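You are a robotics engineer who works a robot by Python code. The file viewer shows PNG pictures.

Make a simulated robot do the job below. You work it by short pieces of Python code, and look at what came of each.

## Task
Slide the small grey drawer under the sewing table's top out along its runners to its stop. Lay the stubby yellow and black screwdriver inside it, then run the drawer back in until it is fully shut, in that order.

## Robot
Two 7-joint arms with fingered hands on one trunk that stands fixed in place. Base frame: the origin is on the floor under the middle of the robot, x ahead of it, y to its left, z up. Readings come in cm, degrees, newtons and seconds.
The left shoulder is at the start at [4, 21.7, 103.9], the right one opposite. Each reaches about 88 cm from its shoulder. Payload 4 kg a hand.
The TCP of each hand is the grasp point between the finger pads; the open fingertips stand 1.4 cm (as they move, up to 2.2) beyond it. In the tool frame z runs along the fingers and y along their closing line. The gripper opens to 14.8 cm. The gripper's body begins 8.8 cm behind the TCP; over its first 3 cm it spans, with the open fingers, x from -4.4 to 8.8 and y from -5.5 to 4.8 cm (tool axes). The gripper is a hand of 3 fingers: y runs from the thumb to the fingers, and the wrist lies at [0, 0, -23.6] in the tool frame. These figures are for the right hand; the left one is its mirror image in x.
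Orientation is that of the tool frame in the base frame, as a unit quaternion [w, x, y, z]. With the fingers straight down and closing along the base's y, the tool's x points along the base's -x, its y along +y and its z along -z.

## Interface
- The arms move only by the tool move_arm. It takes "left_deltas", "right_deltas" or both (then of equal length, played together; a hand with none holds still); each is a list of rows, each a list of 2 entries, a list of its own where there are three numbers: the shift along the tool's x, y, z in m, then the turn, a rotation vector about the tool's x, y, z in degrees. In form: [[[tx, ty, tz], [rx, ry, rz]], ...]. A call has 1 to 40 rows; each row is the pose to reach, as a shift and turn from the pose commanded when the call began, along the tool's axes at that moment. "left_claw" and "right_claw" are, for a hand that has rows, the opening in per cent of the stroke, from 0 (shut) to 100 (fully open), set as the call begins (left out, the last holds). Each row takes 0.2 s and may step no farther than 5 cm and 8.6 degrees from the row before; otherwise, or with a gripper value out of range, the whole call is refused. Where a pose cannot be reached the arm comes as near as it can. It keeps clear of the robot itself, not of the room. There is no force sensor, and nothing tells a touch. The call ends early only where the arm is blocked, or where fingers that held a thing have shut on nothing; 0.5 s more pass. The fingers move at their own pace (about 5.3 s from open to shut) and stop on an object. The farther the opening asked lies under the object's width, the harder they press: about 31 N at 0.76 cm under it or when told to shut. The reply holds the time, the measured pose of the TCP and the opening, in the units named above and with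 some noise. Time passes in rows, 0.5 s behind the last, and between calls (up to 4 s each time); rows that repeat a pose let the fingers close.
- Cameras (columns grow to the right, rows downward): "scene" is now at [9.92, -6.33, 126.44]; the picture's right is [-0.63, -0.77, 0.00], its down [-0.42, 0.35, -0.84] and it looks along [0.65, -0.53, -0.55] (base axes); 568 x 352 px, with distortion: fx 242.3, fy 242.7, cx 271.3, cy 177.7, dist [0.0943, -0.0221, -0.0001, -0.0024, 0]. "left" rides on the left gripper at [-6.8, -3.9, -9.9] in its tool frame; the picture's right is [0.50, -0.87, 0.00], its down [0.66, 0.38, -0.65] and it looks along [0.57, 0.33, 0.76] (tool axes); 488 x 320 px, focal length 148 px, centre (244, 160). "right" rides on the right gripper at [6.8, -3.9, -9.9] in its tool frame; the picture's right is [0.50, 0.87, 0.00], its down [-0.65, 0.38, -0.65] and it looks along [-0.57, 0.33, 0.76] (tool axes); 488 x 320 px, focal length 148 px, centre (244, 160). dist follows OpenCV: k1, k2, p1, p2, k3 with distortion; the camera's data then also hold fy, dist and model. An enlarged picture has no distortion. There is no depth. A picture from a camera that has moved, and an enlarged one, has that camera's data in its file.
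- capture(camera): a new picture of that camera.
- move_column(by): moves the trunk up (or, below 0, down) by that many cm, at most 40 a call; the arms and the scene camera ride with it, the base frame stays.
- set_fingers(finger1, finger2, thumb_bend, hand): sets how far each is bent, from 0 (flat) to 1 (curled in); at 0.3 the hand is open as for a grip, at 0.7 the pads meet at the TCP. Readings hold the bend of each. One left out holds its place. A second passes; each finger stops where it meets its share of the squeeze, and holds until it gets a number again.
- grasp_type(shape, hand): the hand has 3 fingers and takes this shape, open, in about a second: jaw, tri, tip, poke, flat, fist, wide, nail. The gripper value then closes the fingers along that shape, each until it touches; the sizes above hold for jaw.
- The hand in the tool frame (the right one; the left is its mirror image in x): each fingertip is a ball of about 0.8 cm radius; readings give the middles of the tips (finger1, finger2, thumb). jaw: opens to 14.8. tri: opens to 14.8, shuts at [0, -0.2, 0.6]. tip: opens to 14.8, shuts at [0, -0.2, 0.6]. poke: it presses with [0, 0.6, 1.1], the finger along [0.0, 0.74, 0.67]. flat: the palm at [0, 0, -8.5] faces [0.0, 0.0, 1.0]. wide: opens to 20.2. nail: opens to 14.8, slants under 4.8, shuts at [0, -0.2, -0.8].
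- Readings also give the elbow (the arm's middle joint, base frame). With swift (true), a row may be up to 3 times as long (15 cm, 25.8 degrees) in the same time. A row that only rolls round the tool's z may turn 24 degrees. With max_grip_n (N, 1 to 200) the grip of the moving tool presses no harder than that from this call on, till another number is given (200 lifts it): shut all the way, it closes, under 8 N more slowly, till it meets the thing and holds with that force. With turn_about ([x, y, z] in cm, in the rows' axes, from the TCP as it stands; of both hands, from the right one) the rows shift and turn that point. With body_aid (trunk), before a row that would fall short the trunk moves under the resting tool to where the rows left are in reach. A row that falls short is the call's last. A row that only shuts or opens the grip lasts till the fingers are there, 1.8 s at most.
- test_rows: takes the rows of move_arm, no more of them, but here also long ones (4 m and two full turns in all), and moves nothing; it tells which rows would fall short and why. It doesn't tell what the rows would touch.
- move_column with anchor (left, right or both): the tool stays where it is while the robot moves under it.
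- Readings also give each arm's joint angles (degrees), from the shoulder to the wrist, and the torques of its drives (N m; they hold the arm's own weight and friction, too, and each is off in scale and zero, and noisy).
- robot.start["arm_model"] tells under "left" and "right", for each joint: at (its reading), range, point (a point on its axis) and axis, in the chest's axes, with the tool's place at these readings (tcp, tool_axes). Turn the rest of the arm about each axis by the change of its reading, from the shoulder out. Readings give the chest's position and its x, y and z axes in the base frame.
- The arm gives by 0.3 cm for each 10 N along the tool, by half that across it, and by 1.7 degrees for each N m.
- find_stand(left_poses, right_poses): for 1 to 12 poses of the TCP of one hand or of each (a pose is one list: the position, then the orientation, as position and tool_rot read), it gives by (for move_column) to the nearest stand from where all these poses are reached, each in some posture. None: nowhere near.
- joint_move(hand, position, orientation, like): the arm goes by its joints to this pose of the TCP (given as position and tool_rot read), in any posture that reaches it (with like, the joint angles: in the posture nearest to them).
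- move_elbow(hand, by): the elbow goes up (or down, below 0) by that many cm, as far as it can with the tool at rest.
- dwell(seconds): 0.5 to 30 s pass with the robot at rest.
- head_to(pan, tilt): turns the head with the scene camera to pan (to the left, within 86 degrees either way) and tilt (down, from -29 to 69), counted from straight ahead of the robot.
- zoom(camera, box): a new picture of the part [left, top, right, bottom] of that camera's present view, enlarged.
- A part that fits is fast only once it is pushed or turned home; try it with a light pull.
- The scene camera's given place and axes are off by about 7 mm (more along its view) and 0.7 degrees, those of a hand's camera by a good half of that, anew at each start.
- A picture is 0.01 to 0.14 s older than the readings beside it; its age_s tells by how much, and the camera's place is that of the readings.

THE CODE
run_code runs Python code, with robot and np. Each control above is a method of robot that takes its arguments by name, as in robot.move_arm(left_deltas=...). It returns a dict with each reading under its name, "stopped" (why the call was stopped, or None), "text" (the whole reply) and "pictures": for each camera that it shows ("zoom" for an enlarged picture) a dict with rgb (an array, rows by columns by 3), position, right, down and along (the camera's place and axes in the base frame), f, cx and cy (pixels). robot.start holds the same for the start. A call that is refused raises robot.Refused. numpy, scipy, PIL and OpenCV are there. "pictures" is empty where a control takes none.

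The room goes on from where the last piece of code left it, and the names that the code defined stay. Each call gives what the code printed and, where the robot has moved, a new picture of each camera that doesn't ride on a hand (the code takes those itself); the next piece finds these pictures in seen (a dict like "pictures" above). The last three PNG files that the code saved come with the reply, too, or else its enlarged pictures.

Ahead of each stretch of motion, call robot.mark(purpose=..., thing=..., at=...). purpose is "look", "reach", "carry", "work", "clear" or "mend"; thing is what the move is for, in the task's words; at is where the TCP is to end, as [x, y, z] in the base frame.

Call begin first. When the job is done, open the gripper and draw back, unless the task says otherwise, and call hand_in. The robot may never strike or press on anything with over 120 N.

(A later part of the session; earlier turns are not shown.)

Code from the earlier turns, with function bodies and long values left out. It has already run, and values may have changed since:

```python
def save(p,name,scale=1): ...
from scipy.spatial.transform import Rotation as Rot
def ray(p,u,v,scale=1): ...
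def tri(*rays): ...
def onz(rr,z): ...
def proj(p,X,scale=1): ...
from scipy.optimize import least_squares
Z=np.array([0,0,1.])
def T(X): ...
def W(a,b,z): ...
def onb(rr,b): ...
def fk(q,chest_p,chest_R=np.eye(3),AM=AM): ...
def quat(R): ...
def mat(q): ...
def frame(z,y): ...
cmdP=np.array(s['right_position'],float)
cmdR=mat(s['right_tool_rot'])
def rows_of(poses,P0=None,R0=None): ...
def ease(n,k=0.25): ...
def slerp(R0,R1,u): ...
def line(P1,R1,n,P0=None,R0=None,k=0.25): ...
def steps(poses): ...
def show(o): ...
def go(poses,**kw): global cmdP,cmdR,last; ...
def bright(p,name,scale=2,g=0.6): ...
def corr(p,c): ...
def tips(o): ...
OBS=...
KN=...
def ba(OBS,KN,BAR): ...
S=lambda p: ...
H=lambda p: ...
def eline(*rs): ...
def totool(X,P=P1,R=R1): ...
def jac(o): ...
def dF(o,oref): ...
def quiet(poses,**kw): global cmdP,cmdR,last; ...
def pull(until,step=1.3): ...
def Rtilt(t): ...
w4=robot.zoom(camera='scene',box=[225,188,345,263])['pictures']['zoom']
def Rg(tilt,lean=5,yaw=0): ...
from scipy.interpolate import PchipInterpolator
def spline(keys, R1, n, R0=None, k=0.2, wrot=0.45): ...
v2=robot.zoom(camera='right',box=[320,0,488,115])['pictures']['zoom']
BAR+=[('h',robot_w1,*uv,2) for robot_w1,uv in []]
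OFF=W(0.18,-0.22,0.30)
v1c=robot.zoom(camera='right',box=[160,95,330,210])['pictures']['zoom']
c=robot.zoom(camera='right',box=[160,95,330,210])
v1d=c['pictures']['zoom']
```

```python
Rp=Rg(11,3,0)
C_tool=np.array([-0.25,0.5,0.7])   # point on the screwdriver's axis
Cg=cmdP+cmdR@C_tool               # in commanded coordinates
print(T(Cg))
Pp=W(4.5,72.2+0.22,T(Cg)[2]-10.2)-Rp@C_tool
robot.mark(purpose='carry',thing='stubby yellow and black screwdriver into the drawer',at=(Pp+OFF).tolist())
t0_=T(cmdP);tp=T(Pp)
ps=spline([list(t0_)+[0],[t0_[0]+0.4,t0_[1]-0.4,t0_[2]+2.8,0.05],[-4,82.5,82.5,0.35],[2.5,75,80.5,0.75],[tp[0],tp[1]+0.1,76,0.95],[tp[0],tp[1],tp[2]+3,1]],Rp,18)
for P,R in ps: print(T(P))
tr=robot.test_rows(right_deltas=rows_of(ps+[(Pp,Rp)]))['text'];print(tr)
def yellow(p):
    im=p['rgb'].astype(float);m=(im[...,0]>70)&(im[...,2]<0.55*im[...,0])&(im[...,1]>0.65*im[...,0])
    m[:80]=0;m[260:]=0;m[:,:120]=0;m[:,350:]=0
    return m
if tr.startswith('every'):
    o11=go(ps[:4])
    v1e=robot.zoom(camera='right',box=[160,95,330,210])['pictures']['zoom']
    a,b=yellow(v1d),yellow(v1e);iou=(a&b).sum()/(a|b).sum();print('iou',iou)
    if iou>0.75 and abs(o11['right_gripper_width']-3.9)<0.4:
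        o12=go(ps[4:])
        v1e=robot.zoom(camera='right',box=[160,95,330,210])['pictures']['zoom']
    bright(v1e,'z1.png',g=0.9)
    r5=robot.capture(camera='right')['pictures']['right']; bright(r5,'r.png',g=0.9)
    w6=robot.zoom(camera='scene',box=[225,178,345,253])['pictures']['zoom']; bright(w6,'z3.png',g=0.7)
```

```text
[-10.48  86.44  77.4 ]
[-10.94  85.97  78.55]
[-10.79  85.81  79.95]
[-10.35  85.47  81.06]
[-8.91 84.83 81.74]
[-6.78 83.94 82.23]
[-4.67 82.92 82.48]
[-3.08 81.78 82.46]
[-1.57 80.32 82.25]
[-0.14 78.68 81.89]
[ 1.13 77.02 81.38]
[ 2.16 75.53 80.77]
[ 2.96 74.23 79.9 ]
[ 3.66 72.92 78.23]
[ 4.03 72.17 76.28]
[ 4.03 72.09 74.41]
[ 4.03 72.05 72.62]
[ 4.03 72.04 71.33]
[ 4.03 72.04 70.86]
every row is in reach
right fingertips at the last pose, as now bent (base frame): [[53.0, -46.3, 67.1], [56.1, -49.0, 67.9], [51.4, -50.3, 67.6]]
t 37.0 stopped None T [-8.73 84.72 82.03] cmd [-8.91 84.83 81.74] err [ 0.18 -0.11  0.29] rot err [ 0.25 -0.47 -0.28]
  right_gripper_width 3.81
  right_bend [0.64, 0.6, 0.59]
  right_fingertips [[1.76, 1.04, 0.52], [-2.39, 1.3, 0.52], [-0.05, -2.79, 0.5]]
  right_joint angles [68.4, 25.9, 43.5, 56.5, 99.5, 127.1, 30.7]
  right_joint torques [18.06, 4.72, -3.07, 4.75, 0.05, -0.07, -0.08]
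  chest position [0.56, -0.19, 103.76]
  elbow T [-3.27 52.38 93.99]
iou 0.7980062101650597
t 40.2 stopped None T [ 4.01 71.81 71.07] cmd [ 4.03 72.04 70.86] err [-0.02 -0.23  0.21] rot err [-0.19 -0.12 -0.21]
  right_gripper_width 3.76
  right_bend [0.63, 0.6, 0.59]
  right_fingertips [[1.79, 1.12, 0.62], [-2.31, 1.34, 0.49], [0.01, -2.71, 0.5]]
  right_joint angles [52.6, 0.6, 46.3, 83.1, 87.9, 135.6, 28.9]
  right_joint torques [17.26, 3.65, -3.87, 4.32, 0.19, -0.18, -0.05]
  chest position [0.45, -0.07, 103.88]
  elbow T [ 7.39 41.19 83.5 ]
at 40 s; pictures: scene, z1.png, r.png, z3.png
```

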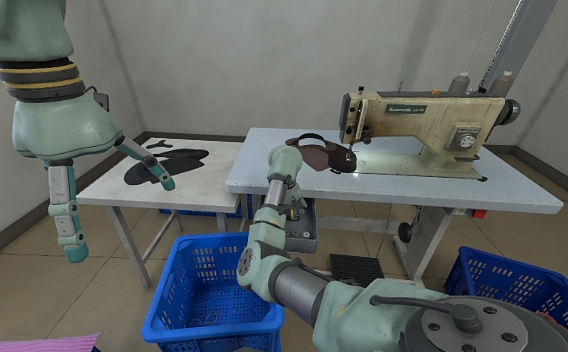

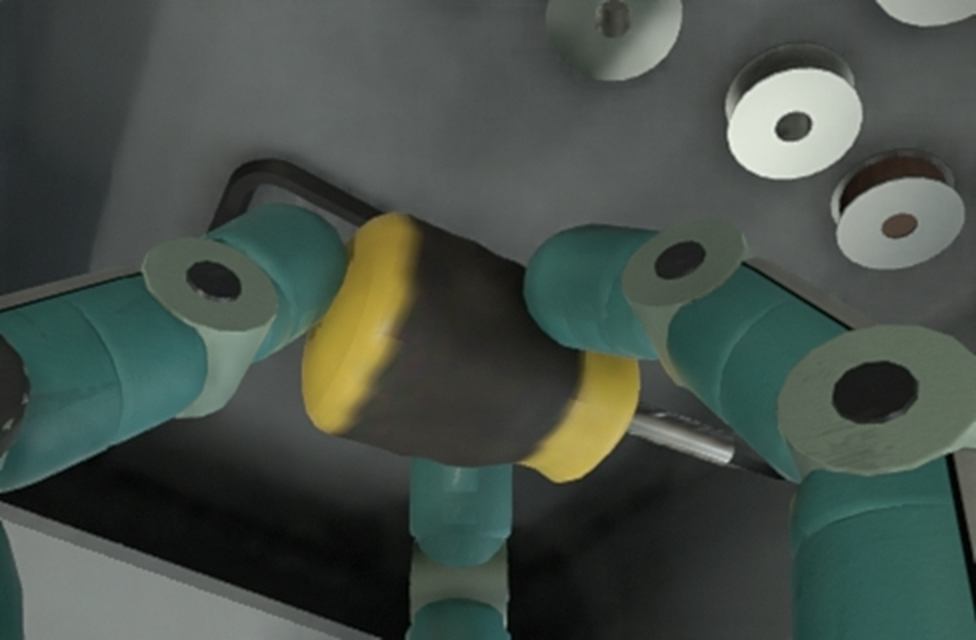

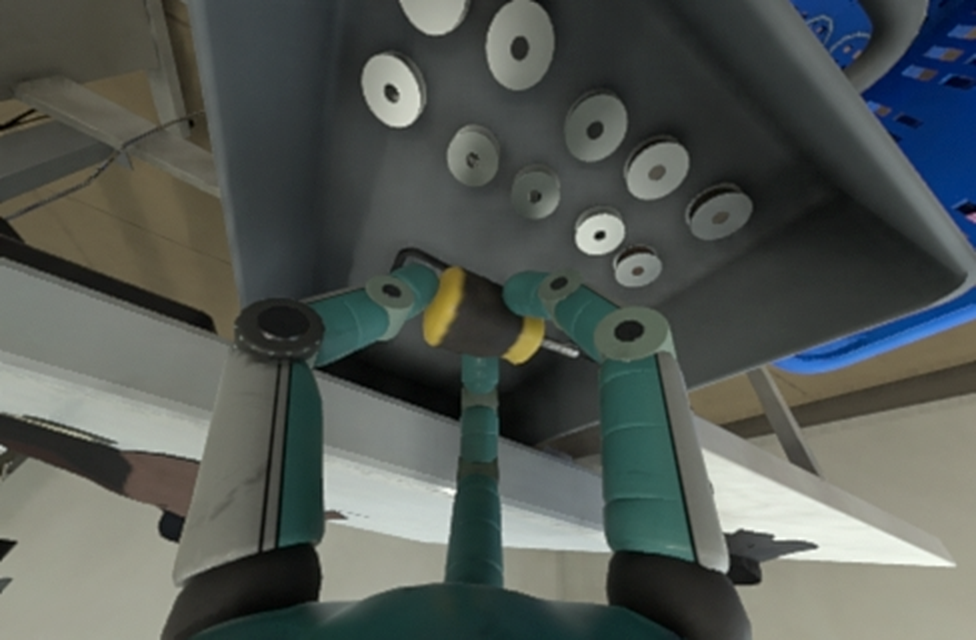

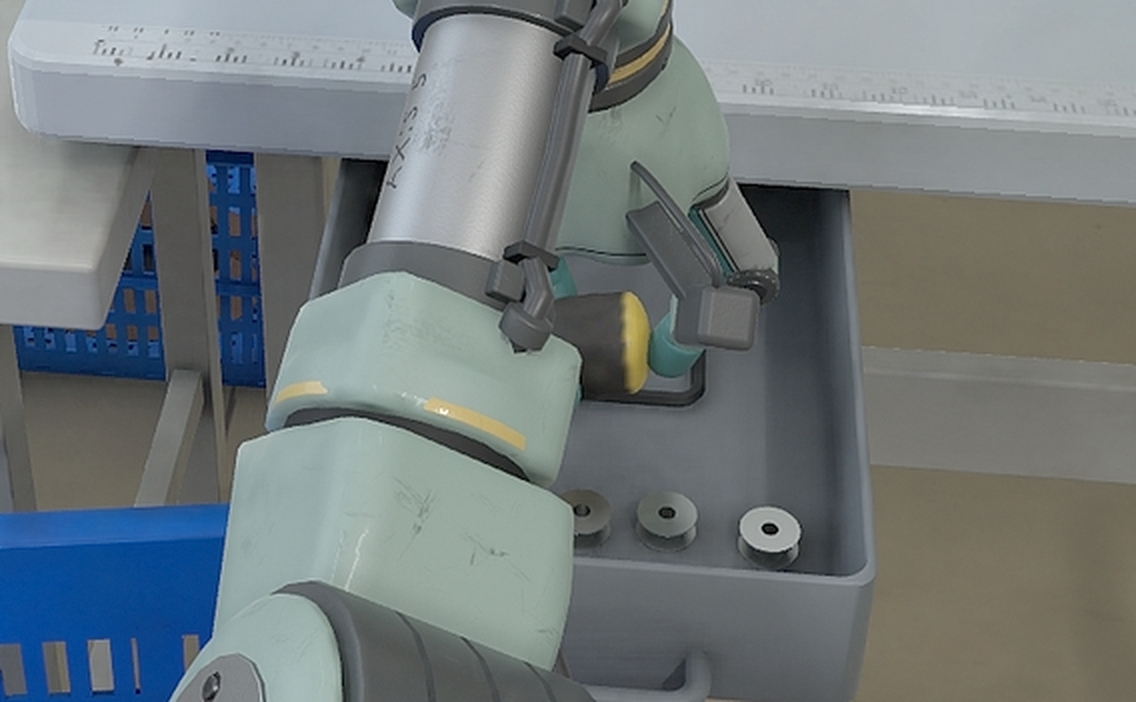

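```python
OBS['bob3']+=[('h',v1e,613,19,2),('s',w6,582,510,2)]
OBS['bob4']+=[('h',r5,473,160,2),('s',w6,667,513,2)]
OBS['bob5']=[('h',r5,392,93,2),('s',w6,769,528,2),('s',w4,769,437,2)]
OBS['bob2']=[('h',v1e,794,126,2),('s',w4,478,414,2)]
OBS['bob1']=[('h',v1e,900,225,2),('s',w4,395,400,2)]
OBS['hexC']=[('h',v1e,262,172,2),('h',v2,350,333,2),('s',w6,694,395,2)]
x=ba(OBS,KN[:6],BAR);cs,ch=x[:6],x[6:12]
print(T(tips(o12)))
print('hand only',T(tri(ray(H(v1e),613,19,2),ray(H(v2),940,113,2))[0]),T(tri(ray(H(v1e),262,172,2),ray(H(v2),350,333,2))[0]))
```

```text
cost 14.15179086055049 scene [-0.27  0.72 -0.5  -0.42 -0.2  -0.34] hand [ 0.44 -0.63  0.09 -0.06  0.27 -0.5 ]
bar [80.61 67.64 -0.01] [0.2  0.12 0.03]
Rbase [-0.11 82.63 67.62] [0.2  0.12 0.13]
Lbase [ 8.8  82.59 67.65] [0.22 0.09 0.13]
tip [-3.63 85.89 76.68] [0.21 0.1  0.19]
black [-5.17 85.77 77.05] [0.22 0.1  0.19]
leather [-6.45 91.92 76.14] [0.28 0.15 0.23]
notch [-11.44  95.8   76.08] [0.67 0.61 0.58]
collar [-8.23 86.   77.2 ] [0.25 0.13 0.25]
buttring [-12.19  85.87  77.92] [0.21 0.15 0.24]
neck [-9.04 85.85 77.49] [0.31 0.19 0.33]
hexL [ 9.08 74.41 65.93] [0.2  0.13 0.23]
hexS [-0.05 77.82 65.9 ] [0.18 0.12 0.25]
bob4 [ 0.94 68.05 66.54] [0.13 0.09 0.18]
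bob3 [ 3.92 67.81 66.58] [0.14 0.09 0.19]
hexmark [ 4.39 74.49 66.12] [0.18 0.13 0.23]
bob5 [-2.62 67.55 66.76] [0.13 0.19 0.34]
bob2 [ 7.48 67.53 66.67] [0.23 0.09 0.31]
bob1 [10.47 67.91 66.65] [0.24 0.1  0.27]
hexC [ 0.17 74.6  66.1 ] [0.14 0.1  0.18]
[[ 5.07 70.17 70.06]
 [ 5.36 74.16 70.97]
 [ 1.28 71.91 70.71]]
hand only [ 3.94 67.81 66.53] [ 0.19 74.61 66.09]
at 40 s; pictures: none, as the robot has not moved
```

```python
o13=go(line(cmdP+W(0,-0.1,-3.08),Rp,5))
print(T(tips(o13)),dF(o13,o12))
v1f=robot.zoom(camera='right',box=[160,95,330,210])['pictures']['zoom'];bright(v1f,'z1.png',g=0.7)
w7=robot.zoom(camera='scene',box=[265,200,325,240])['pictures']['zoom']; bright(w7,'z3.png',g=0.7)
```

```text
t 41.6 stopped None T [ 4.11 71.57 67.98] cmd [ 4.03 71.94 67.78] err [ 0.07 -0.37  0.2 ] rot err [-0.19 -0.12 -0.21]
  right_gripper_width 3.76
  right_bend [0.63, 0.6, 0.59]
  right_fingertips [[1.79, 1.12, 0.62], [-2.31, 1.34, 0.49], [0.01, -2.71, 0.5]]
  right_joint angles [49.3, 0.9, 45.8, 81.3, 94.7, 130.6, 34.9]
  right_joint torques [16.73, 3.99, -3.86, 4.72, 0.18, -0.18, 0.01]
  chest position [0.44, -0.07, 103.88]
  elbow T [ 6.12 40.23 81.61]
[[ 5.17 69.93 66.97]
 [ 5.45 73.92 67.88]
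 [ 1.38 71.67 67.62]] [-1.09 -1.39  0.57]
at 42 s; pictures: scene, z1.png, z3.png
```

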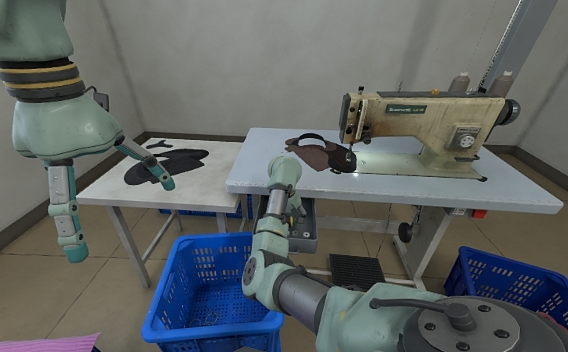

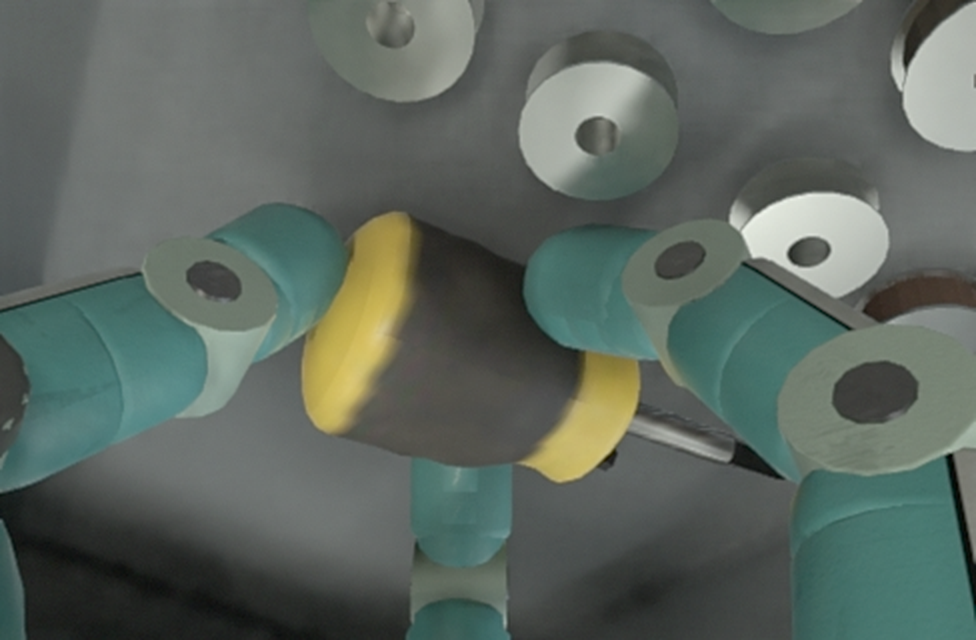

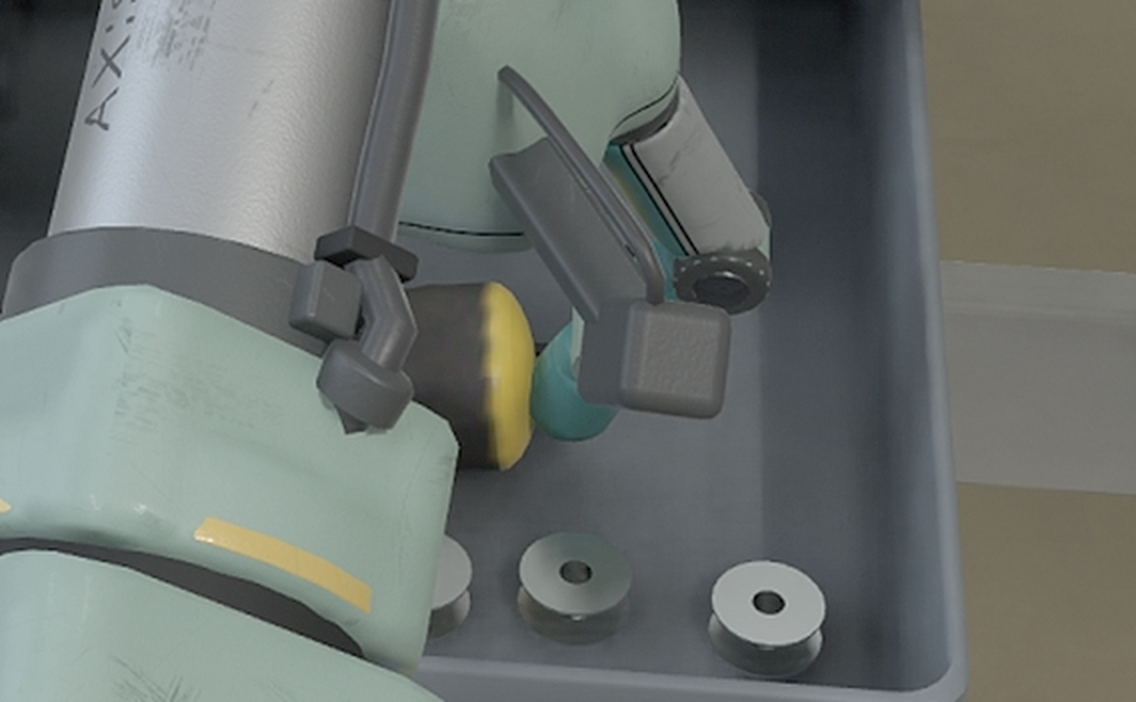

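```python
o14=go([(cmdP+W(0,0.05,-0.2),Rp)])
print(dF(o14,o13))
robot.mark(purpose='clear',thing='stubby yellow and black screwdriver',at=(cmdP+W(0,0,9)).tolist())
o15=go([(cmdP,Rp)],right_claw=35)
print(T(tips(o15)))
v1g=robot.zoom(camera='right',box=[160,95,330,210])['pictures']['zoom'];bright(v1g,'z1.png',g=0.7)
w7=robot.zoom(camera='scene',box=[265,200,325,240])['pictures']['zoom']; bright(w7,'z3.png',g=0.7)
```

```text
t 43.1 stopped None T [ 4.1  71.7  67.89] cmd [ 4.03 71.99 67.58] err [ 0.07 -0.29  0.31] rot err [-0.19 -0.12 -0.21]
  right_gripper_width 3.74
  right_bend [0.63, 0.6, 0.59]
  right_fingertips [[1.72, 1.11, 0.63], [-2.31, 1.34, 0.49], [0.01, -2.71, 0.5]]
  right_joint angles [49.2, 1.0, 45.8, 80.9, 95.2, 130.1, 35.5]
  right_joint torques [17.64, 4.05, -3.56, 4.06, 0.24, -0.21, -0.02]
  chest position [0.43, -0.05, 103.88]
  elbow T [ 6.35 40.51 81.5 ]
[ 1.44  3.99 -1.76]
t 44.4 stopped None T [ 3.97 71.68 67.71] cmd [ 4.03 71.99 67.58] err [-0.07 -0.31  0.13] rot err [-0.19 -0.12 -0.21]
  right_gripper_width 5.15
  right_bend [0.56, 0.56, 0.56]
  right_fingertips [[2.93, 1.63, 0.6], [-2.92, 1.71, 0.61], [0.04, -3.38, 0.57]]
  right_joint angles [49.1, 1.0, 45.9, 81.1, 95.2, 130.2, 35.3]
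  right_joint torques [16.72, 3.06, -3.23, 4.43, 0.04, 0.0, -0.09]
  chest position [0.43, -0.06, 103.88]
  elbow T [ 6.35 40.51 81.5 ]
[[ 5.53 68.91 66.48]
 [ 5.69 74.66 67.59]
 [ 0.56 71.77 67.31]]
at 44 s; pictures: scene, z1.png, z3.png
```

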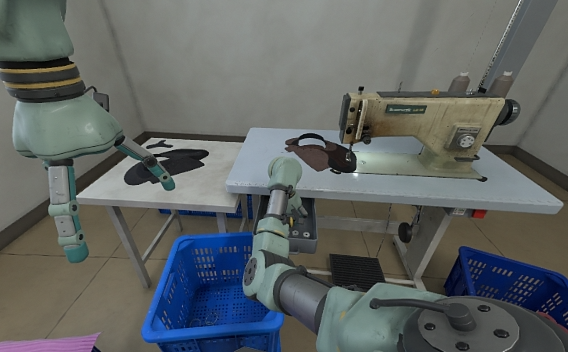

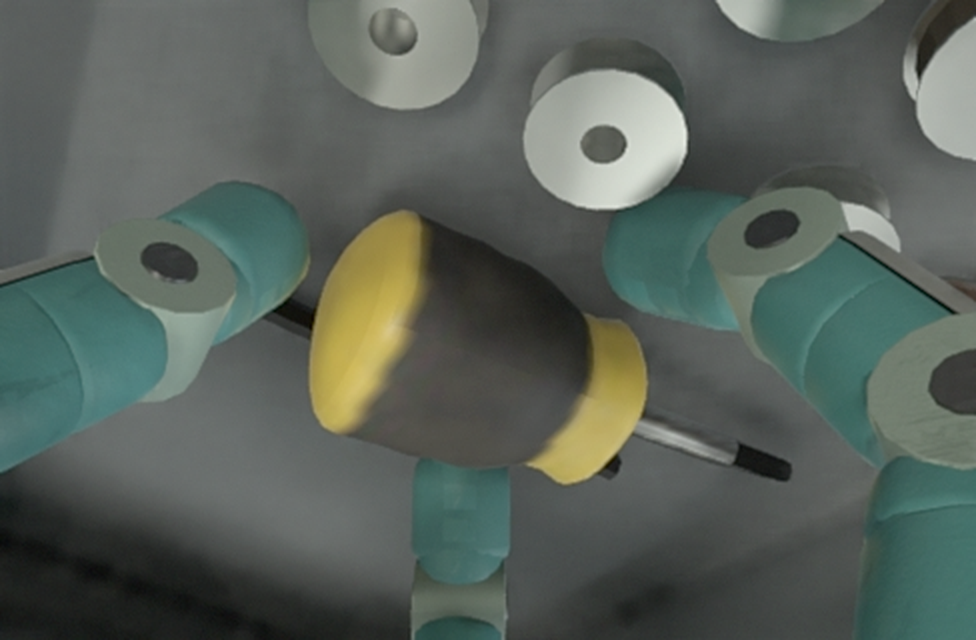

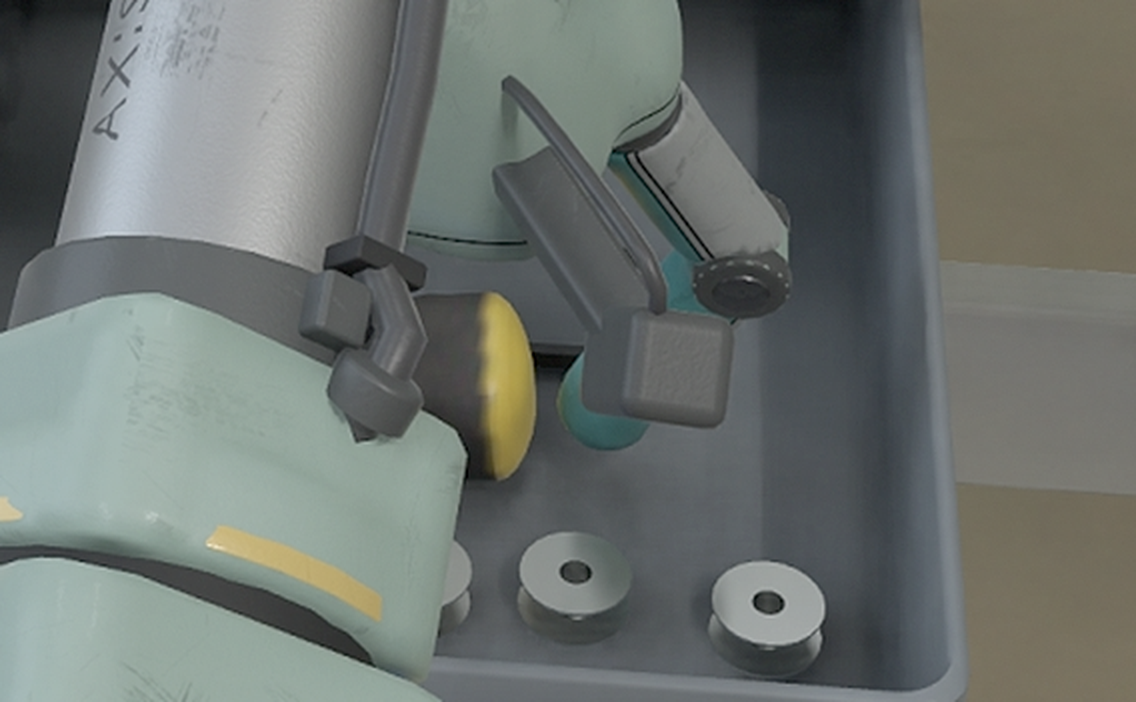

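```python
Rc=Rtilt(10)
BARt=np.array([0,-0.23,1.66])
OFF=W(0.04,-0.17,0.21)
def Pc(bbar): return W(4.35,bbar,67.58)-Rc@BARt-OFF
t0_=T(cmdP);te=T(Pc(57.0));print(te,T(Pc(80.55)))
ps=spline([list(t0_)+[0],[t0_[0],t0_[1]-0.1,t0_[2]+4.5,0],[4.1,69,77.5,0.15],[4.2,61,78.5,0.55],[4.3,55.5,74,0.88],list(te)+[1]],Rc,22)
print(steps(ps))
for P,R in ps: print(T(P),'cam',T(P+R@[6.8,-3.9,-9.9]),'knuckles',T(P+R@[4.5,2.6,-4.3]),T(P+R@[-4.5,2.6,-4.3]))
print(robot.test_rows(right_deltas=rows_of(ps+[(Pc(b),Rc) for b in (60,65,70,75,81)]))['text'])
```

```text
[ 4.31 55.5  67.43] [ 4.31 79.05 67.43]
(np.float64(2.3901916156452874), np.float64(6.9287952461382005))
[ 4.03 71.99 68.24] cam [ 0.58 63.42 76.85] knuckles [ 6.81 66.75 71.46] [ 6.9  75.58 73.18]
[ 4.03 71.96 70.03] cam [ 0.58 63.4  78.64] knuckles [ 6.81 66.72 73.25] [ 6.9  75.56 74.97]
[ 4.03 71.88 72.27] cam [ 0.58 63.31 80.88] knuckles [ 6.81 66.64 75.49] [ 6.9  75.47 77.2 ]
[ 4.05 71.28 74.58] cam [ 0.58 62.61 83.08] knuckles [ 6.74 65.87 77.57] [ 7.19 74.64 79.51]
[ 4.08 70.1  76.6 ] cam [ 0.56 61.22 84.85] knuckles [ 6.55 64.34 79.09] [ 7.8  72.94 81.46]
[ 4.1  68.89 77.53] cam [ 0.5  59.81 85.53] knuckles [ 6.3  62.83 79.51] [ 8.36 71.16 82.25]
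[ 4.12 67.74 77.82] cam [ 0.41 58.49 85.58] knuckles [ 6.01 61.44 79.35] [ 8.82 69.45 82.35]
[ 4.14 66.49 78.06] cam [ 0.29 57.09 85.56] knuckles [ 5.66 60.   79.11] [ 9.24 67.61 82.32]
[ 4.15 65.18 78.24] cam [ 0.13 55.66 85.49] knuckles [ 5.25 58.56 78.83] [ 9.61 65.68 82.17]
[ 4.16 63.87 78.37] cam [-0.06 54.25 85.37] knuckles [ 4.78 57.16 78.52] [ 9.91 63.73 81.91]
[ 4.18 62.59 78.46] cam [-0.27 52.9  85.22] knuckles [ 4.28 55.85 78.19] [10.13 61.82 81.54]
[ 4.19 61.38 78.5 ] cam [-0.5  51.65 85.03] knuckles [ 3.77 54.68 77.85] [10.27 60.   81.08]
[ 4.21 60.2  78.41] cam [-0.74 50.46 84.73] knuckles [ 3.24 53.59 77.44] [10.33 58.23 80.46]
[ 4.23 58.85 77.94] cam [-1.   49.14 84.07] knuckles [ 2.68 52.41 76.68] [10.31 56.32 79.42]
[ 4.26 57.52 77.15] cam [-1.27 47.86 83.12] knuckles [ 2.12 51.3  75.66] [10.21 54.47 78.02]
[ 4.28 56.4  76.11] cam [-1.54 46.82 81.94] knuckles [ 1.58 50.44 74.45] [10.03 52.88 76.38]
[ 4.29 55.67 74.91] cam [-1.8  46.2  80.63] knuckles [ 1.08 50.01 73.14] [ 9.78 51.76 74.6 ]
[ 4.3  55.5  73.55] cam [-2.03 46.15 79.2 ] knuckles [ 0.64 50.14 71.72] [ 9.51 51.29 72.74]
[ 4.31 55.5  71.54] cam [-2.22 46.25 77.14] knuckles [ 0.28 50.41 69.7 ] [ 9.24 51.06 70.3 ]
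[ 4.31 55.5  69.44] cam [-2.37 46.34 75.01] knuckles [ 0.02 50.62 67.6 ] [ 9.01 50.92 67.88]
[ 4.31 55.5  67.95] cam [-2.46 46.4  73.51] knuckles [-0.14 50.76 66.13] [ 8.86 50.83 66.2 ]
[ 4.31 55.5  67.43] cam [-2.49 46.42 72.99] knuckles [-0.19 50.81 65.62] [ 8.81 50.81 65.62]
every row is in reach
right fingertips at the last pose, as now bent (base frame): [[57.0, -55.5, 65.9], [61.2, -51.4, 65.9], [59.7, -54.1, 70.9]]
at 44 s; pictures: scene
```

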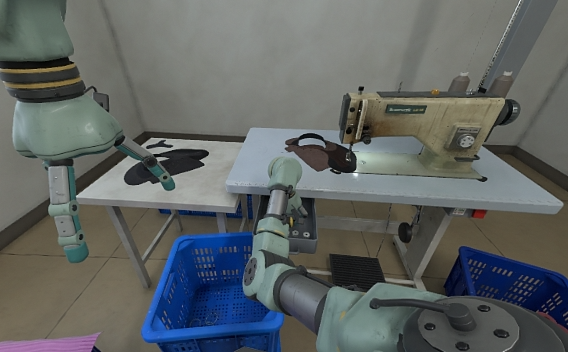

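```python
o16=go(ps[:3])
robot.mark(purpose='reach',thing='handle of the small grey drawer',at=(Pc(58.6)+OFF).tolist())
o17=go(ps[3:],right_claw=0)
u1=robot.zoom(camera='right',box=[170,90,320,200])['pictures']['zoom']; bright(u1,'z1.png')
u3=robot.zoom(camera='scene',box=[225,188,345,273])['pictures']['zoom']; bright(u3,'z3.png',g=0.7)
print(T(tips(o17)))
print(proj(H(u1),[W(2,58.7,67.58),W(4.3,58.7,67.58),W(7,58.7,67.58)],2))
```

```text
t 45.6 stopped None T [ 4.15 71.65 72.58] cmd [ 4.03 71.88 72.27] err [ 0.12 -0.23  0.31] rot err [-0.3  -0.33 -0.29]
  right_gripper_width 5.14
  right_bend [0.56, 0.56, 0.56]
  right_fingertips [[2.93, 1.63, 0.6], [-2.92, 1.71, 0.61], [0.04, -3.38, 0.57]]
  right_joint angles [54.4, -0.1, 47.1, 84.2, 84.5, 137.4, 25.9]
  right_joint torques [17.82, 2.62, -3.69, 3.63, -0.04, 0.04, -0.09]
  chest position [0.44, -0.04, 103.88]
  elbow T [ 7.93 41.6  84.29]
t 47.7 stopped None T [ 4.3  62.84 78.65] cmd [ 4.31 55.5  67.43] err [-0.01  7.34 11.22] rot err [-28.65  30.49  42.49]
  right_gripper_width 0.0
  right_bend [0.7, 0.69, 0.7]
  right_fingertips [[0.66, 0.41, 0.67], [-0.74, 0.43, 0.63], [0.05, -0.66, 0.69]]
  right_joint angles [32.9, -12.5, 21.3, 120.3, 81.3, 125.3, 4.4]
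  right_joint torques [12.99, 0.15, -2.29, 3.65, -0.02, -0.4, -0.1]
  chest position [0.49, 0.02, 103.83]
  elbow T [ 8.13 28.43 75.29]
[[ 4.01 62.68 77.68]
 [ 4.91 63.61 78.23]
 [ 3.6  63.47 78.52]]
[[1027.66   -5.08]
 [1037.28  130.25]
 [1047.24  270.4 ]]
at 48 s; pictures: scene, z1.png, z3.png
```

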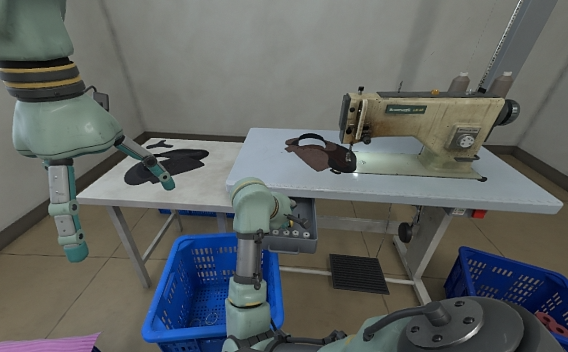

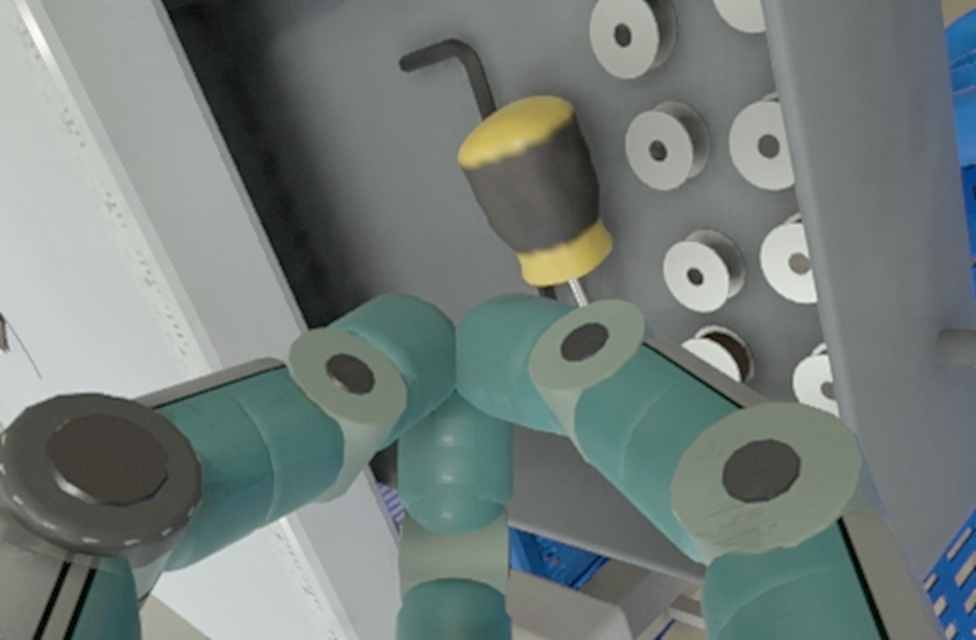

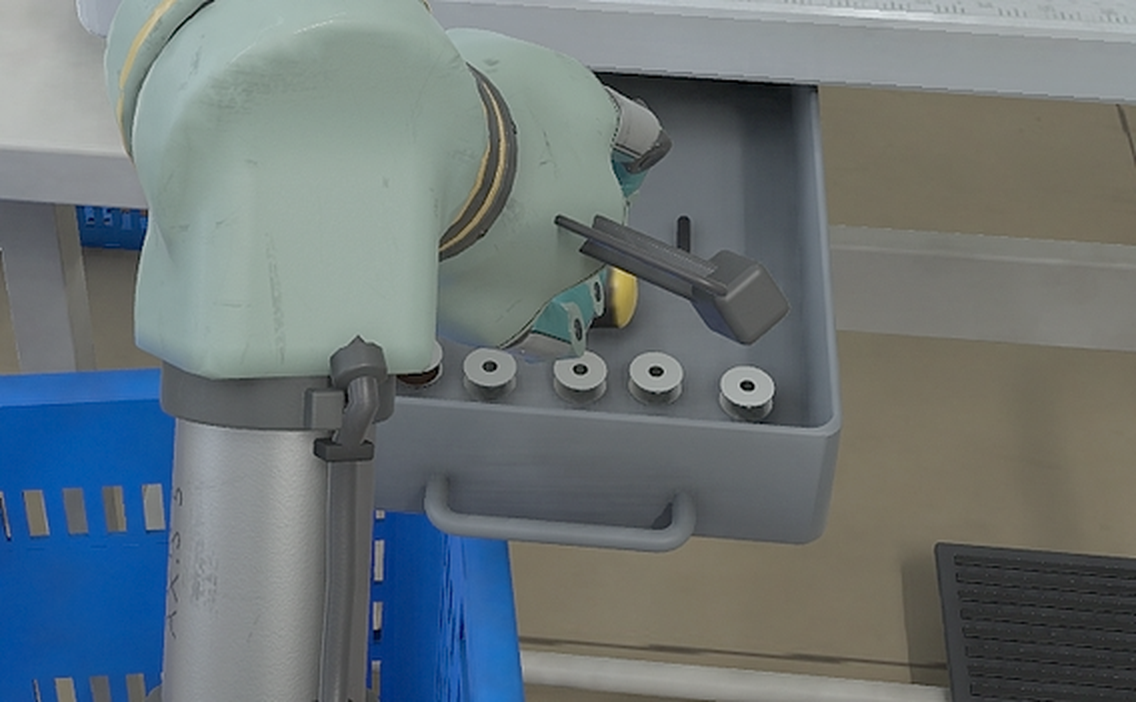

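```python
print(o17['text']);print({k:v for k,v in o17.items() if k not in o16})
```

```text
clock: 47.7
left_position: [45.07, -4.73, 103.66]
left_tool_rot: [0.0, 0.0, 1.0, 0.001]
left_gripper_width: 14.8
left_shape: jaw
left_bend: [0.3, 0.3, 0.3]
left_fingertips: [[-7.09, 4.05, 0.61], [7.09, 4.15, 0.47], [0.01, -8.19, 0.61]]
left_joint angles: [121.0, 4.0, -91.2, 78.6, -100.6, 119.6, -54.5]
left_joint torques: [16.77, 2.67, 5.86, -1.41, 0.02, -0.22, 0.08]
left_elbow: [35.22, 21.13, 122.56]
right_position: [47.26, -41.64, 78.65]
right_tool_rot: [0.173, 0.091, 0.922, -0.334]
right_gripper_width: 0.0
right_shape: jaw
right_bend: [0.7, 0.69, 0.7]
right_fingertips: [[0.66, 0.41, 0.67], [-0.74, 0.43, 0.63], [0.05, -0.66, 0.69]]
right_joint angles: [32.9, -12.5, 21.3, 120.3, 81.3, 125.3, 4.4]
right_joint torques: [12.99, 0.15, -2.29, 3.65, -0.02, -0.4, -0.1]
right_elbow: [25.77, -14.49, 75.29]
right hand out of reach, approached as far as the arm can: row 8 (row 8: the arm would meet the robot's body; short by 0.5 cm and 3.0 degrees)
right joints allow a turn about the tool's z of: [80.0, -40.0]
trunk travel left (down, up): [-20.8, 29.8]
chest position: [0.49, 0.02, 103.83]
chest axes: [[1.0, 0.0, -0.0044], [0.0, 1.0, 0.0006], [0.0044, -0.0006, 1.0]]
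head pan, tilt: [-39.4, 33.0]
{'right hand out of reach, approached as far as the arm can': "row 8 (row 8: the arm would meet the robot's body; short by 0.5 cm and 3.0 degrees)"}
at 48 s; pictures: none, as the robot has not moved
```

```python
cmdP=np.array(o17['right_position'])-OFF;cmdR=mat(o17['right_tool_rot'])
print('wrist',T(cmdP-23.6*cmdR[:,2]),'z',T(cmdR[:,2]),'y',T(cmdR[:,1]))
t0_=T(cmdP)
cands={}
cands['same']=spline([list(t0_)+[0],[4.2,60,78.3,0.3],[4.3,55.5,74,0.78],list(te)+[1]],Rc,12)
cands['turn first']=spline([list(t0_)+[0],[3.5,61,78,0.55],[3.8,55.7,74,0.95],list(te)+[1]],Rc,13)
cands['right']=spline([list(t0_)+[0],[1,60,78,0.35],[2,55.7,74,0.8],list(te)+[1]],Rc,13)
for k,c in cands.items():
    print(k,steps(c),robot.test_rows(right_deltas=rows_of(c+[(Pc(b),Rc) for b in (60,65,70,75,81)]))['text'])
    print([np.round(T(P-23.6*R[:,2]),0).tolist() for P,R in c])
```

```text
wrist [10.68 47.86 95.36] z [-0.27  0.64 -0.72] y [ 0.74 -0.34 -0.58]
same (np.float64(2.2720966144735377), np.float64(6.489269763607388)) right hand would fall short: row 1, 2, 3, 4, 5, 6, 7, 8, 9, 10, 11, 12, 13, 14, 15, 16, 17 (row 1: the arm would meet the robot's body; short by 0.3 cm and 2.0 degrees; another posture of the arm reaches the last pose; with body_aid the robot looks for a place from which the rows are in reach)
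right fingertips at the last pose, as now bent (base frame): [[58.7, -54.3, 67.1], [59.7, -53.3, 67.0], [59.4, -54.0, 68.2]]
[[11.0, 47.0, 95.0], [11.0, 45.0, 94.0], [10.0, 43.0, 92.0], [10.0, 41.0, 91.0], [9.0, 38.0, 89.0], [9.0, 36.0, 87.0], [8.0, 34.0, 84.0], [7.0, 33.0, 81.0], [6.0, 33.0, 79.0], [5.0, 32.0, 76.0], [5.0, 32.0, 73.0], [4.0, 32.0, 72.0]]
turn first (np.float64(2.7212160047943414), np.float64(6.91492155732677)) right hand would fall short: row 2, 3, 4, 5, 6, 7, 8, 9, 10, 11, 12, 13, 14, 15, 16, 17, 18 (row 2: the arm would meet the robot's body; short by 0.3 cm and 7.0 degrees; another posture of the arm reaches the last pose; with body_aid the robot looks for a place from which the rows are in reach)
right fingertips at the last pose, as now bent (base frame): [[58.7, -54.3, 67.1], [59.7, -53.3, 67.0], [59.4, -54.0, 68.2]]
[[11.0, 47.0, 95.0], [10.0, 46.0, 94.0], [10.0, 44.0, 92.0], [9.0, 43.0, 91.0], [9.0, 41.0, 89.0], [8.0, 40.0, 87.0], [7.0, 38.0, 85.0], [6.0, 35.0, 83.0], [5.0, 33.0, 81.0], [4.0, 33.0, 78.0], [4.0, 32.0, 75.0], [4.0, 32.0, 73.0], [4.0, 32.0, 72.0]]
right (np.float64(2.3590640976366273), np.float64(6.198047327501121)) right hand would fall short: row 1, 2, 3, 4, 5, 6, 7, 8, 9, 10, 11, 12, 13, 14, 15, 16, 17, 18 (row 1: the arm would meet the robot's body; short by 0.4 cm and 2.0 degrees; another posture of the arm reaches the last pose; with body_aid the robot looks for a place from which the rows are in reach)
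right fingertips at the last pose, as now bent (base frame): [[58.7, -54.3, 67.1], [59.7, -53.3, 67.0], [59.4, -54.0, 68.2]]
[[10.0, 47.0, 95.0], [9.0, 46.0, 94.0], [8.0, 44.0, 93.0], [7.0, 42.0, 91.0], [7.0, 40.0, 90.0], [6.0, 38.0, 88.0], [5.0, 36.0, 85.0], [5.0, 34.0, 83.0], [4.0, 33.0, 81.0], [4.0, 33.0, 78.0], [4.0, 32.0, 75.0], [4.0, 32.0, 73.0], [4.0, 32.0, 72.0]]
at 48 s; pictures: scene
```

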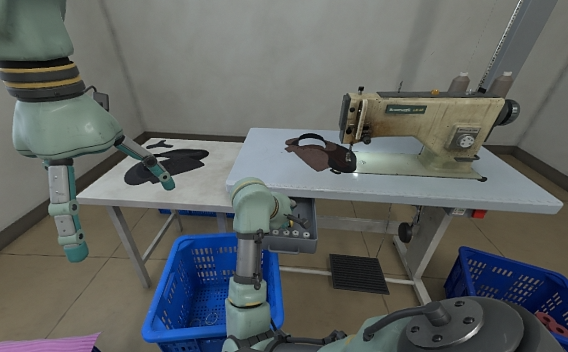

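```python
robot.mark(purpose='reach',thing='handle of the small grey drawer',at=(Pc(58.6)+OFF).tolist())
o18=robot.move_elbow(hand='right',by=-3);show(o18);print([l_ for l_ in o18['text'].split('\n') if not l_.startswith(('left','right_'))])
for k,c in cands.items():
    print(k,robot.test_rows(right_deltas=rows_of(c+[(Pc(b),Rc) for b in (60,65,70,75,81)]))['text'])
```

```text
t 48.6 stopped None T [ 4.32 62.83 78.66] cmd [ 4.26 63.01 78.44] err [ 0.06 -0.18  0.22] rot err [-0.11  0.17  0.08]
  right_gripper_width 0.0
  right_bend [0.7, 0.7, 0.7]
  right_fingertips [[0.54, 0.3, 0.72], [-0.62, 0.32, 0.67], [0.03, -0.85, 0.59]]
  right_joint angles [31.4, -8.3, 17.0, 120.3, 78.9, 133.1, 2.9]
  right_joint torques [12.8, 0.8, -1.96, 3.49, -0.06, -0.35, -0.13]
  chest position [0.48, 0.01, 103.82]
  elbow T [ 5.92 30.09 74.55]
['clock: 48.6', 'right hand out of reach, approached as far as the arm can: row 1', 'trunk travel left (down, up): [-20.8, 29.8]', 'chest position: [0.48, 0.01, 103.82]', 'chest axes: [[1.0, 0.0, -0.0043], [0.0, 1.0, 0.0007], [0.0043, -0.0007, 1.0]]', 'head pan, tilt: [-39.4, 33.0]']
same right hand would fall short: row 1, 2, 3, 4, 5, 6, 7, 8, 9, 10, 11, 12, 13, 14, 15 (row 1: the arm would meet the robot's body; short by 0.4 cm and 2.0 degrees; another posture of the arm reaches the last pose; with body_aid the robot looks for a place from which the rows are in reach)
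right fingertips at the last pose, as now bent (base frame): [[58.8, -54.3, 67.1], [59.7, -53.4, 67.1], [59.3, -53.9, 68.2]]
turn first right hand would fall short: row 2, 3, 4, 5, 6, 7, 8, 9, 10, 11, 12, 13, 14, 15, 16 (row 2: the arm would meet the robot's body; short by 0.4 cm and 8.0 degrees; another posture of the arm reaches the last pose; with body_aid the robot looks for a place from which the rows are in reach)
right fingertips at the last pose, as now bent (base frame): [[58.8, -54.3, 67.1], [59.7, -53.4, 67.1], [59.3, -53.9, 68.2]]
right right hand would fall short: row 1, 2, 3, 4, 5, 6, 7, 8, 9, 10, 11, 12, 13, 14, 15, 16 (row 1: the arm would meet the robot's body; short by 0.5 cm and 2.0 degrees; another posture of the arm reaches the last pose; with body_aid the robot looks for a place from which the rows are in reach)
right fingertips at the last pose, as now bent (base frame): [[58.8, -54.3, 67.1], [59.7, -53.4, 67.1], [59.3, -53.9, 68.2]]
at 49 s; pictures: scene
```

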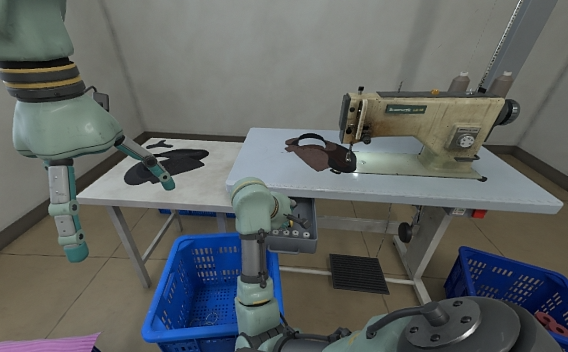

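```python
def spline2(keys,n=None,k=0.2,wrot=0.45):
    keys=[(cmdP,cmdR)]+keys;Rm=keys[-1][1]
    K=np.array([np.r_[T(P),np.degrees(Rot.from_matrix(Rm.T@R).as_rotvec())] for P,R in keys])
    d=np.linalg.norm(np.diff(K,axis=0)*[1,1,1,wrot,wrot,wrot],axis=1);c=np.r_[0,np.cumsum(d)]/d.sum()
    n=n or int(np.ceil(d.sum()/2.7));f=PchipInterpolator(c,K)
    return [(W(*f(u)[:3]),Rm@Rot.from_rotvec(np.radians(f(u)[3:])).as_matrix()) for u in ease(n,k)]
def Rgen(tilt,yaw,roll):
    return Rot.from_rotvec(Z*np.radians(yaw)).as_matrix()@Rtilt(tilt)@Rot.from_rotvec([0,0,np.radians(roll)]).as_matrix()
zc=T(cmdR[:,2]);ti=np.degrees(np.arcsin(-zc[2]));ya=np.degrees(np.arctan2(zc[0],zc[1]))
print(ti,ya,np.degrees(Rot.from_matrix(Rgen(ti,ya,0).T@cmdR).as_rotvec()))
res={}
for (a,b,z) in [(4.2,63,78.3),(0,63,78.3),(2,66,78.3),(-3,63,78.3)]:
  for tilt,yaw in [(30,0),(30,15),(15,5),(15,20)]:
    c=spline2([(W(a,b,z),Rgen(tilt,yaw,-8)),(W((a+4.3)/2,55.8,74.5),Rgen(13,yaw/2,0)),(W(*te),Rc)])
    t=robot.test_rows(right_deltas=rows_of(c+[(Pc(b_),Rc) for b_ in (60,65,70,75,81)]))['text'].split('\n')[0]
    res[(a,b,tilt,yaw)]=c
    print((a,b,tilt,yaw),len(c),t[:130])
```

```text
45.806323631294845 -22.954216903389547 [ 0.   -0.   33.02]
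(4.2, 63, 30, 0) 18 right hand would fall short: row 2, 3, 4, 5, 6, 7, 8, 9, 10, 11, 12, 13, 14, 15, 16, 17, 18, 19, 20, 21 (row 2: the arm would meet
(4.2, 63, 30, 15) 20 right hand would fall short: row 2, 3, 4, 5, 6, 7, 8, 9, 10, 11, 12, 13, 14, 15, 16, 17, 18, 19, 20, 21, 22, 23 (row 2: the arm wo
(4.2, 63, 15, 5) 18 right hand would fall short: row 1, 2, 3, 4, 5, 6, 7, 8, 9, 10, 11, 12, 13, 14, 15, 16, 17, 18, 19, 20, 21 (row 1: the arm would m
(4.2, 63, 15, 20) 21 right hand would fall short: row 2, 3, 4, 5, 6, 7, 8, 9, 10, 11, 12, 13, 14, 15, 16, 17, 18, 19, 20, 21, 22, 23, 24 (row 2: the ar
(0, 63, 30, 0) 18 right hand would fall short: row 2, 3, 4, 5, 6, 7, 8, 9, 10, 11, 12, 13, 14, 15, 16, 17, 18, 19, 20, 21 (row 2: the arm would meet
(0, 63, 30, 15) 21 right hand would fall short: row 2, 3, 4, 5, 6, 7, 8, 9, 10, 11, 12, 13, 14, 15, 16, 17, 18, 19, 20, 21, 22, 23, 24 (row 2: the ar
(0, 63, 15, 5) 18 right hand would fall short: row 1, 2, 3, 4, 5, 6, 7, 8, 9, 10, 11, 12, 13, 14, 15, 16, 17, 18, 19, 20, 21 (row 1: the arm would m
(0, 63, 15, 20) 21 right hand would fall short: row 2, 3, 4, 5, 6, 7, 8, 9, 10, 11, 12, 13, 14, 15, 16, 17, 18, 19, 20, 21, 22, 23, 24 (row 2: the ar
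(2, 66, 30, 0) 18 right hand would fall short: row 2, 3, 4, 5, 6, 7, 8, 9, 10, 11, 12, 13, 14, 15, 16, 17, 18, 19, 20, 21 (row 2: the arm would meet
(2, 66, 30, 15) 21 right hand would fall short: row 2, 3, 4, 5, 6, 7, 8, 9, 10, 11, 12, 13, 14, 15, 16, 17, 18, 19, 20, 21, 22, 23, 24 (row 2: the ar
(2, 66, 15, 5) 19 right hand would fall short: row 2, 3 (row 2: the arm would meet the robot's body; short by 0.8 cm and 10.0 degrees; another postu
(2, 66, 15, 20) 22 right hand would fall short: row 2, 3, 4, 5, 6, 7, 8, 9, 10, 11, 12, 13, 14, 15, 16, 17, 18, 19, 20, 21, 22, 23, 24, 25 (row 2: th
(-3, 63, 30, 0) 18 right hand would fall short: row 1, 2, 3, 4, 5, 6, 7, 8, 9, 10, 11, 12, 13, 14, 15, 16, 17, 18, 19, 20, 21 (row 1: the arm would m
(-3, 63, 30, 15) 21 right hand would fall short: row 1, 2, 3, 4, 5, 6, 7, 8, 9, 10, 11, 12, 13, 14, 15, 16, 17, 18, 19, 20, 21, 22, 23, 24 (row 1: the
(-3, 63, 15, 5) 19 right hand would fall short: row 1, 2, 3, 4, 5, 6, 7, 8, 9, 10, 11, 12, 13, 14, 15, 16, 17, 18, 19, 20, 21, 22 (row 1: the arm wou
(-3, 63, 15, 20) 21 right hand would fall short: row 1, 2, 3, 4, 5, 6, 7, 8, 9, 10, 11, 12, 13, 14, 15, 16, 17, 18, 19, 20, 21, 22, 23, 24 (row 1: the
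at 49 s; pictures: scene
```

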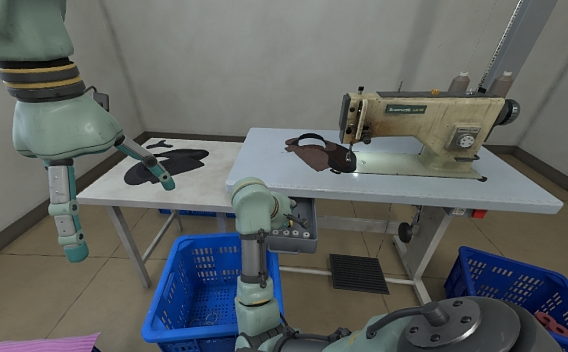

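```python
for (a,b,z) in [(3,67,77.5),(3,69,77.5),(0,68,77.5),(3,71,77.5)]:
  for tilt,yaw in [(20,-8),(20,3),(10,-8),(10,3)]:
    c=spline2([(W(a,b,z+1),Rgen(tilt,yaw,8)),(W((a+4.3)/2,55.8,75.5),Rgen(10,yaw/3,0)),(W(*te),Rc)])
    t=robot.test_rows(right_deltas=rows_of(c+[(Pc(b_),Rc) for b_ in (60,65,70,75,81)]))['text'].split('\n')[0]
    res[(a,b,tilt,yaw)]=c
    print((a,b,tilt,yaw),len(c),t[:130])
cp=np.array(o18['chest position']);cR=np.array(o18['chest axes']).T
q0=np.array(o18['right_joint angles'],float)
def ik(P,R,like):
    def f(q):
        p,r,_=fk(q,cp,cR);return np.r_[p-P,np.degrees(Rot.from_matrix(R.T@r).as_rotvec()),(q-like)*0.003]
    return least_squares(f,np.array(like,float)).x
for tgt,Rt in ((W(4.3,55,77),Rtilt(14)),(W(4.3,55,73),Rc)):
    q1=ik(tgt,Rt,[-10,8,-5,125,85,75,48]);print(q1)
    for u in np.linspace(0,1,7):
        p,r_,pts=fk(q0+(q1-q0)*u,cp,cR);print('  tcp',T(p),'wrist',T(pts[5]),'elbow',pts[3])
```

```text
(3, 67, 20, -8) 16 right hand would fall short: row 1 (row 1: the arm would meet the robot's body; short by 0.4 cm and 2.0 degrees; another posture o
(3, 67, 20, 3) 17 right hand would fall short: row 1 (row 1: the arm would meet the robot's body; short by 0.3 cm and 2.0 degrees; another posture o
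(3, 67, 10, -8) 17 right hand would fall short: row 1 (row 1: the arm would meet the robot's body; short by 0.4 cm and 2.0 degrees; another posture o
(3, 67, 10, 3) 17 every row is in reach
(3, 69, 20, -8) 17 right hand would fall short: row 1 (row 1: the arm would meet the robot's body; short by 0.4 cm and 1.0 degrees; another posture o
(3, 69, 20, 3) 18 right hand would fall short: row 1 (row 1: the arm would meet the robot's body; short by 0.4 cm and 2.0 degrees; another posture o
(3, 69, 10, -8) 17 every row is in reach
(3, 69, 10, 3) 18 every row is in reach
(0, 68, 20, -8) 17 right hand would fall short: row 1 (row 1: the arm would meet the robot's body; short by 0.5 cm and 2.0 degrees; another posture o
(0, 68, 20, 3) 18 right hand would fall short: row 1 (row 1: the arm would meet the robot's body; short by 0.4 cm and 2.0 degrees; another posture o
(0, 68, 10, -8) 17 every row is in reach
(0, 68, 10, 3) 18 every row is in reach
(3, 71, 20, -8) 18 every row is in reach
(3, 71, 20, 3) 19 every row is in reach
(3, 71, 10, -8) 18 every row is in reach
(3, 71, 10, 3) 19 every row is in reach
[ -6.77   5.18  -7.92 136.91 101.44  89.8   15.79]
  tcp [ 4.3  62.47 79.02] wrist [10.73 47.31 95.89] elbow [ 25.42 -17.09  74.45]
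  tcp [ 2.54 62.18 78.68] wrist [10.09 45.33 93.33] elbow [ 22.12 -18.31  72.18]
  tcp [ 1.56 61.64 78.52] wrist [ 9.33 43.11 90.84] elbow [ 18.56 -19.53  70.31]
  tcp [ 1.35 60.75 78.39] wrist [ 8.4  40.65 88.47] elbow [ 14.78 -20.74  68.88]
  tcp [ 1.83 59.42 78.14] wrist [ 7.26 37.98 86.29] elbow [ 10.84 -21.96  67.9 ]
  tcp [ 2.88 57.54 77.68] wrist [ 5.89 35.13 84.34] elbow [  6.8  -23.17  67.41]
  tcp [ 4.3 55.  77. ] wrist [ 4.3  32.13 82.7 ] elbow [  2.72 -24.38  67.41]
[-11.5    6.72  -9.68 128.35  97.02  79.28  33.93]
  tcp [ 4.3  62.47 79.02] wrist [10.73 47.31 95.89] elbow [ 25.42 -17.09  74.45]
  tcp [ 1.94 62.34 78.17] wrist [10.39 45.59 92.44] elbow [ 21.69 -18.46  71.92]
  tcp [ 0.62 61.99 77.61] wrist [ 9.82 43.52 89.01] elbow [ 17.64 -19.82  69.91]
  tcp [ 0.36 61.27 77.02] wrist [ 8.95 41.1  85.67] elbow [ 13.33 -21.19  68.46]
  tcp [ 1.04 60.   76.15] wrist [ 7.75 38.32 82.51] elbow [  8.85 -22.55  67.6 ]
  tcp [ 2.46 57.98 74.83] wrist [ 6.2  35.21 79.61] elbow [  4.28 -23.92  67.35]
  tcp [ 4.3 55.  73. ] wrist [ 4.3  31.79 77.1 ] elbow [ -0.28 -25.27  67.73]
at 49 s; pictures: scene
```

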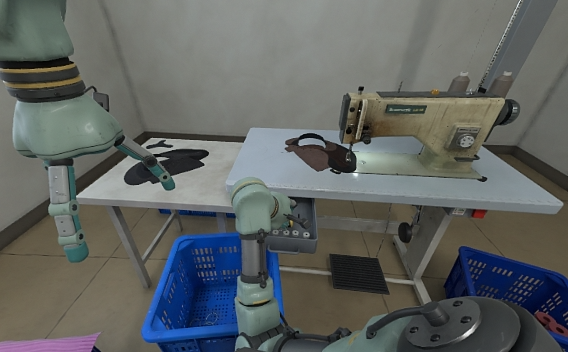

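```python
c=res[(3,69,10,3)]
print([np.round(T(P),1).tolist() for P,R in c])
o19=go(c)
print([l_ for l_ in o19['text'].split('\n') if 'reach' in l_])
u1=robot.zoom(camera='right',box=[170,90,320,200])['pictures']['zoom']; bright(u1,'z1.png')
u3=robot.zoom(camera='scene',box=[225,188,345,273])['pictures']['zoom']; bright(u3,'z3.png',g=0.7)
print(T(tips(o19)))
print(proj(H(u1),[W(2,58.7,67.58),W(4.3,58.7,67.58),W(7,58.7,67.58)],2))
```

```text
[[4.2, 63.5, 78.4], [4.0, 64.6, 78.5], [3.8, 66.0, 78.5], [3.5, 67.2, 78.5], [3.3, 68.0, 78.5], [3.2, 68.5, 78.5], [3.1, 68.8, 78.5], [3.0, 69.0, 78.5], [3.0, 69.0, 78.5], [3.0, 68.7, 78.5], [3.1, 66.1, 78.2], [3.2, 61.9, 77.5], [3.4, 57.9, 76.7], [3.6, 55.8, 75.6], [3.8, 55.6, 73.6], [4.1, 55.5, 70.7], [4.2, 55.5, 68.3], [4.3, 55.5, 67.4]]
Traceback (most recent call last):
  File "code39", line 4, in <module>
    o19=go(c)
  File "code6", line 24, in go
    o=robot.move_arm(right_deltas=rows_of(poses),**kw)
Refused: row 4 steps farther than a row can; nothing moved
at 49 s; pictures: scene
```

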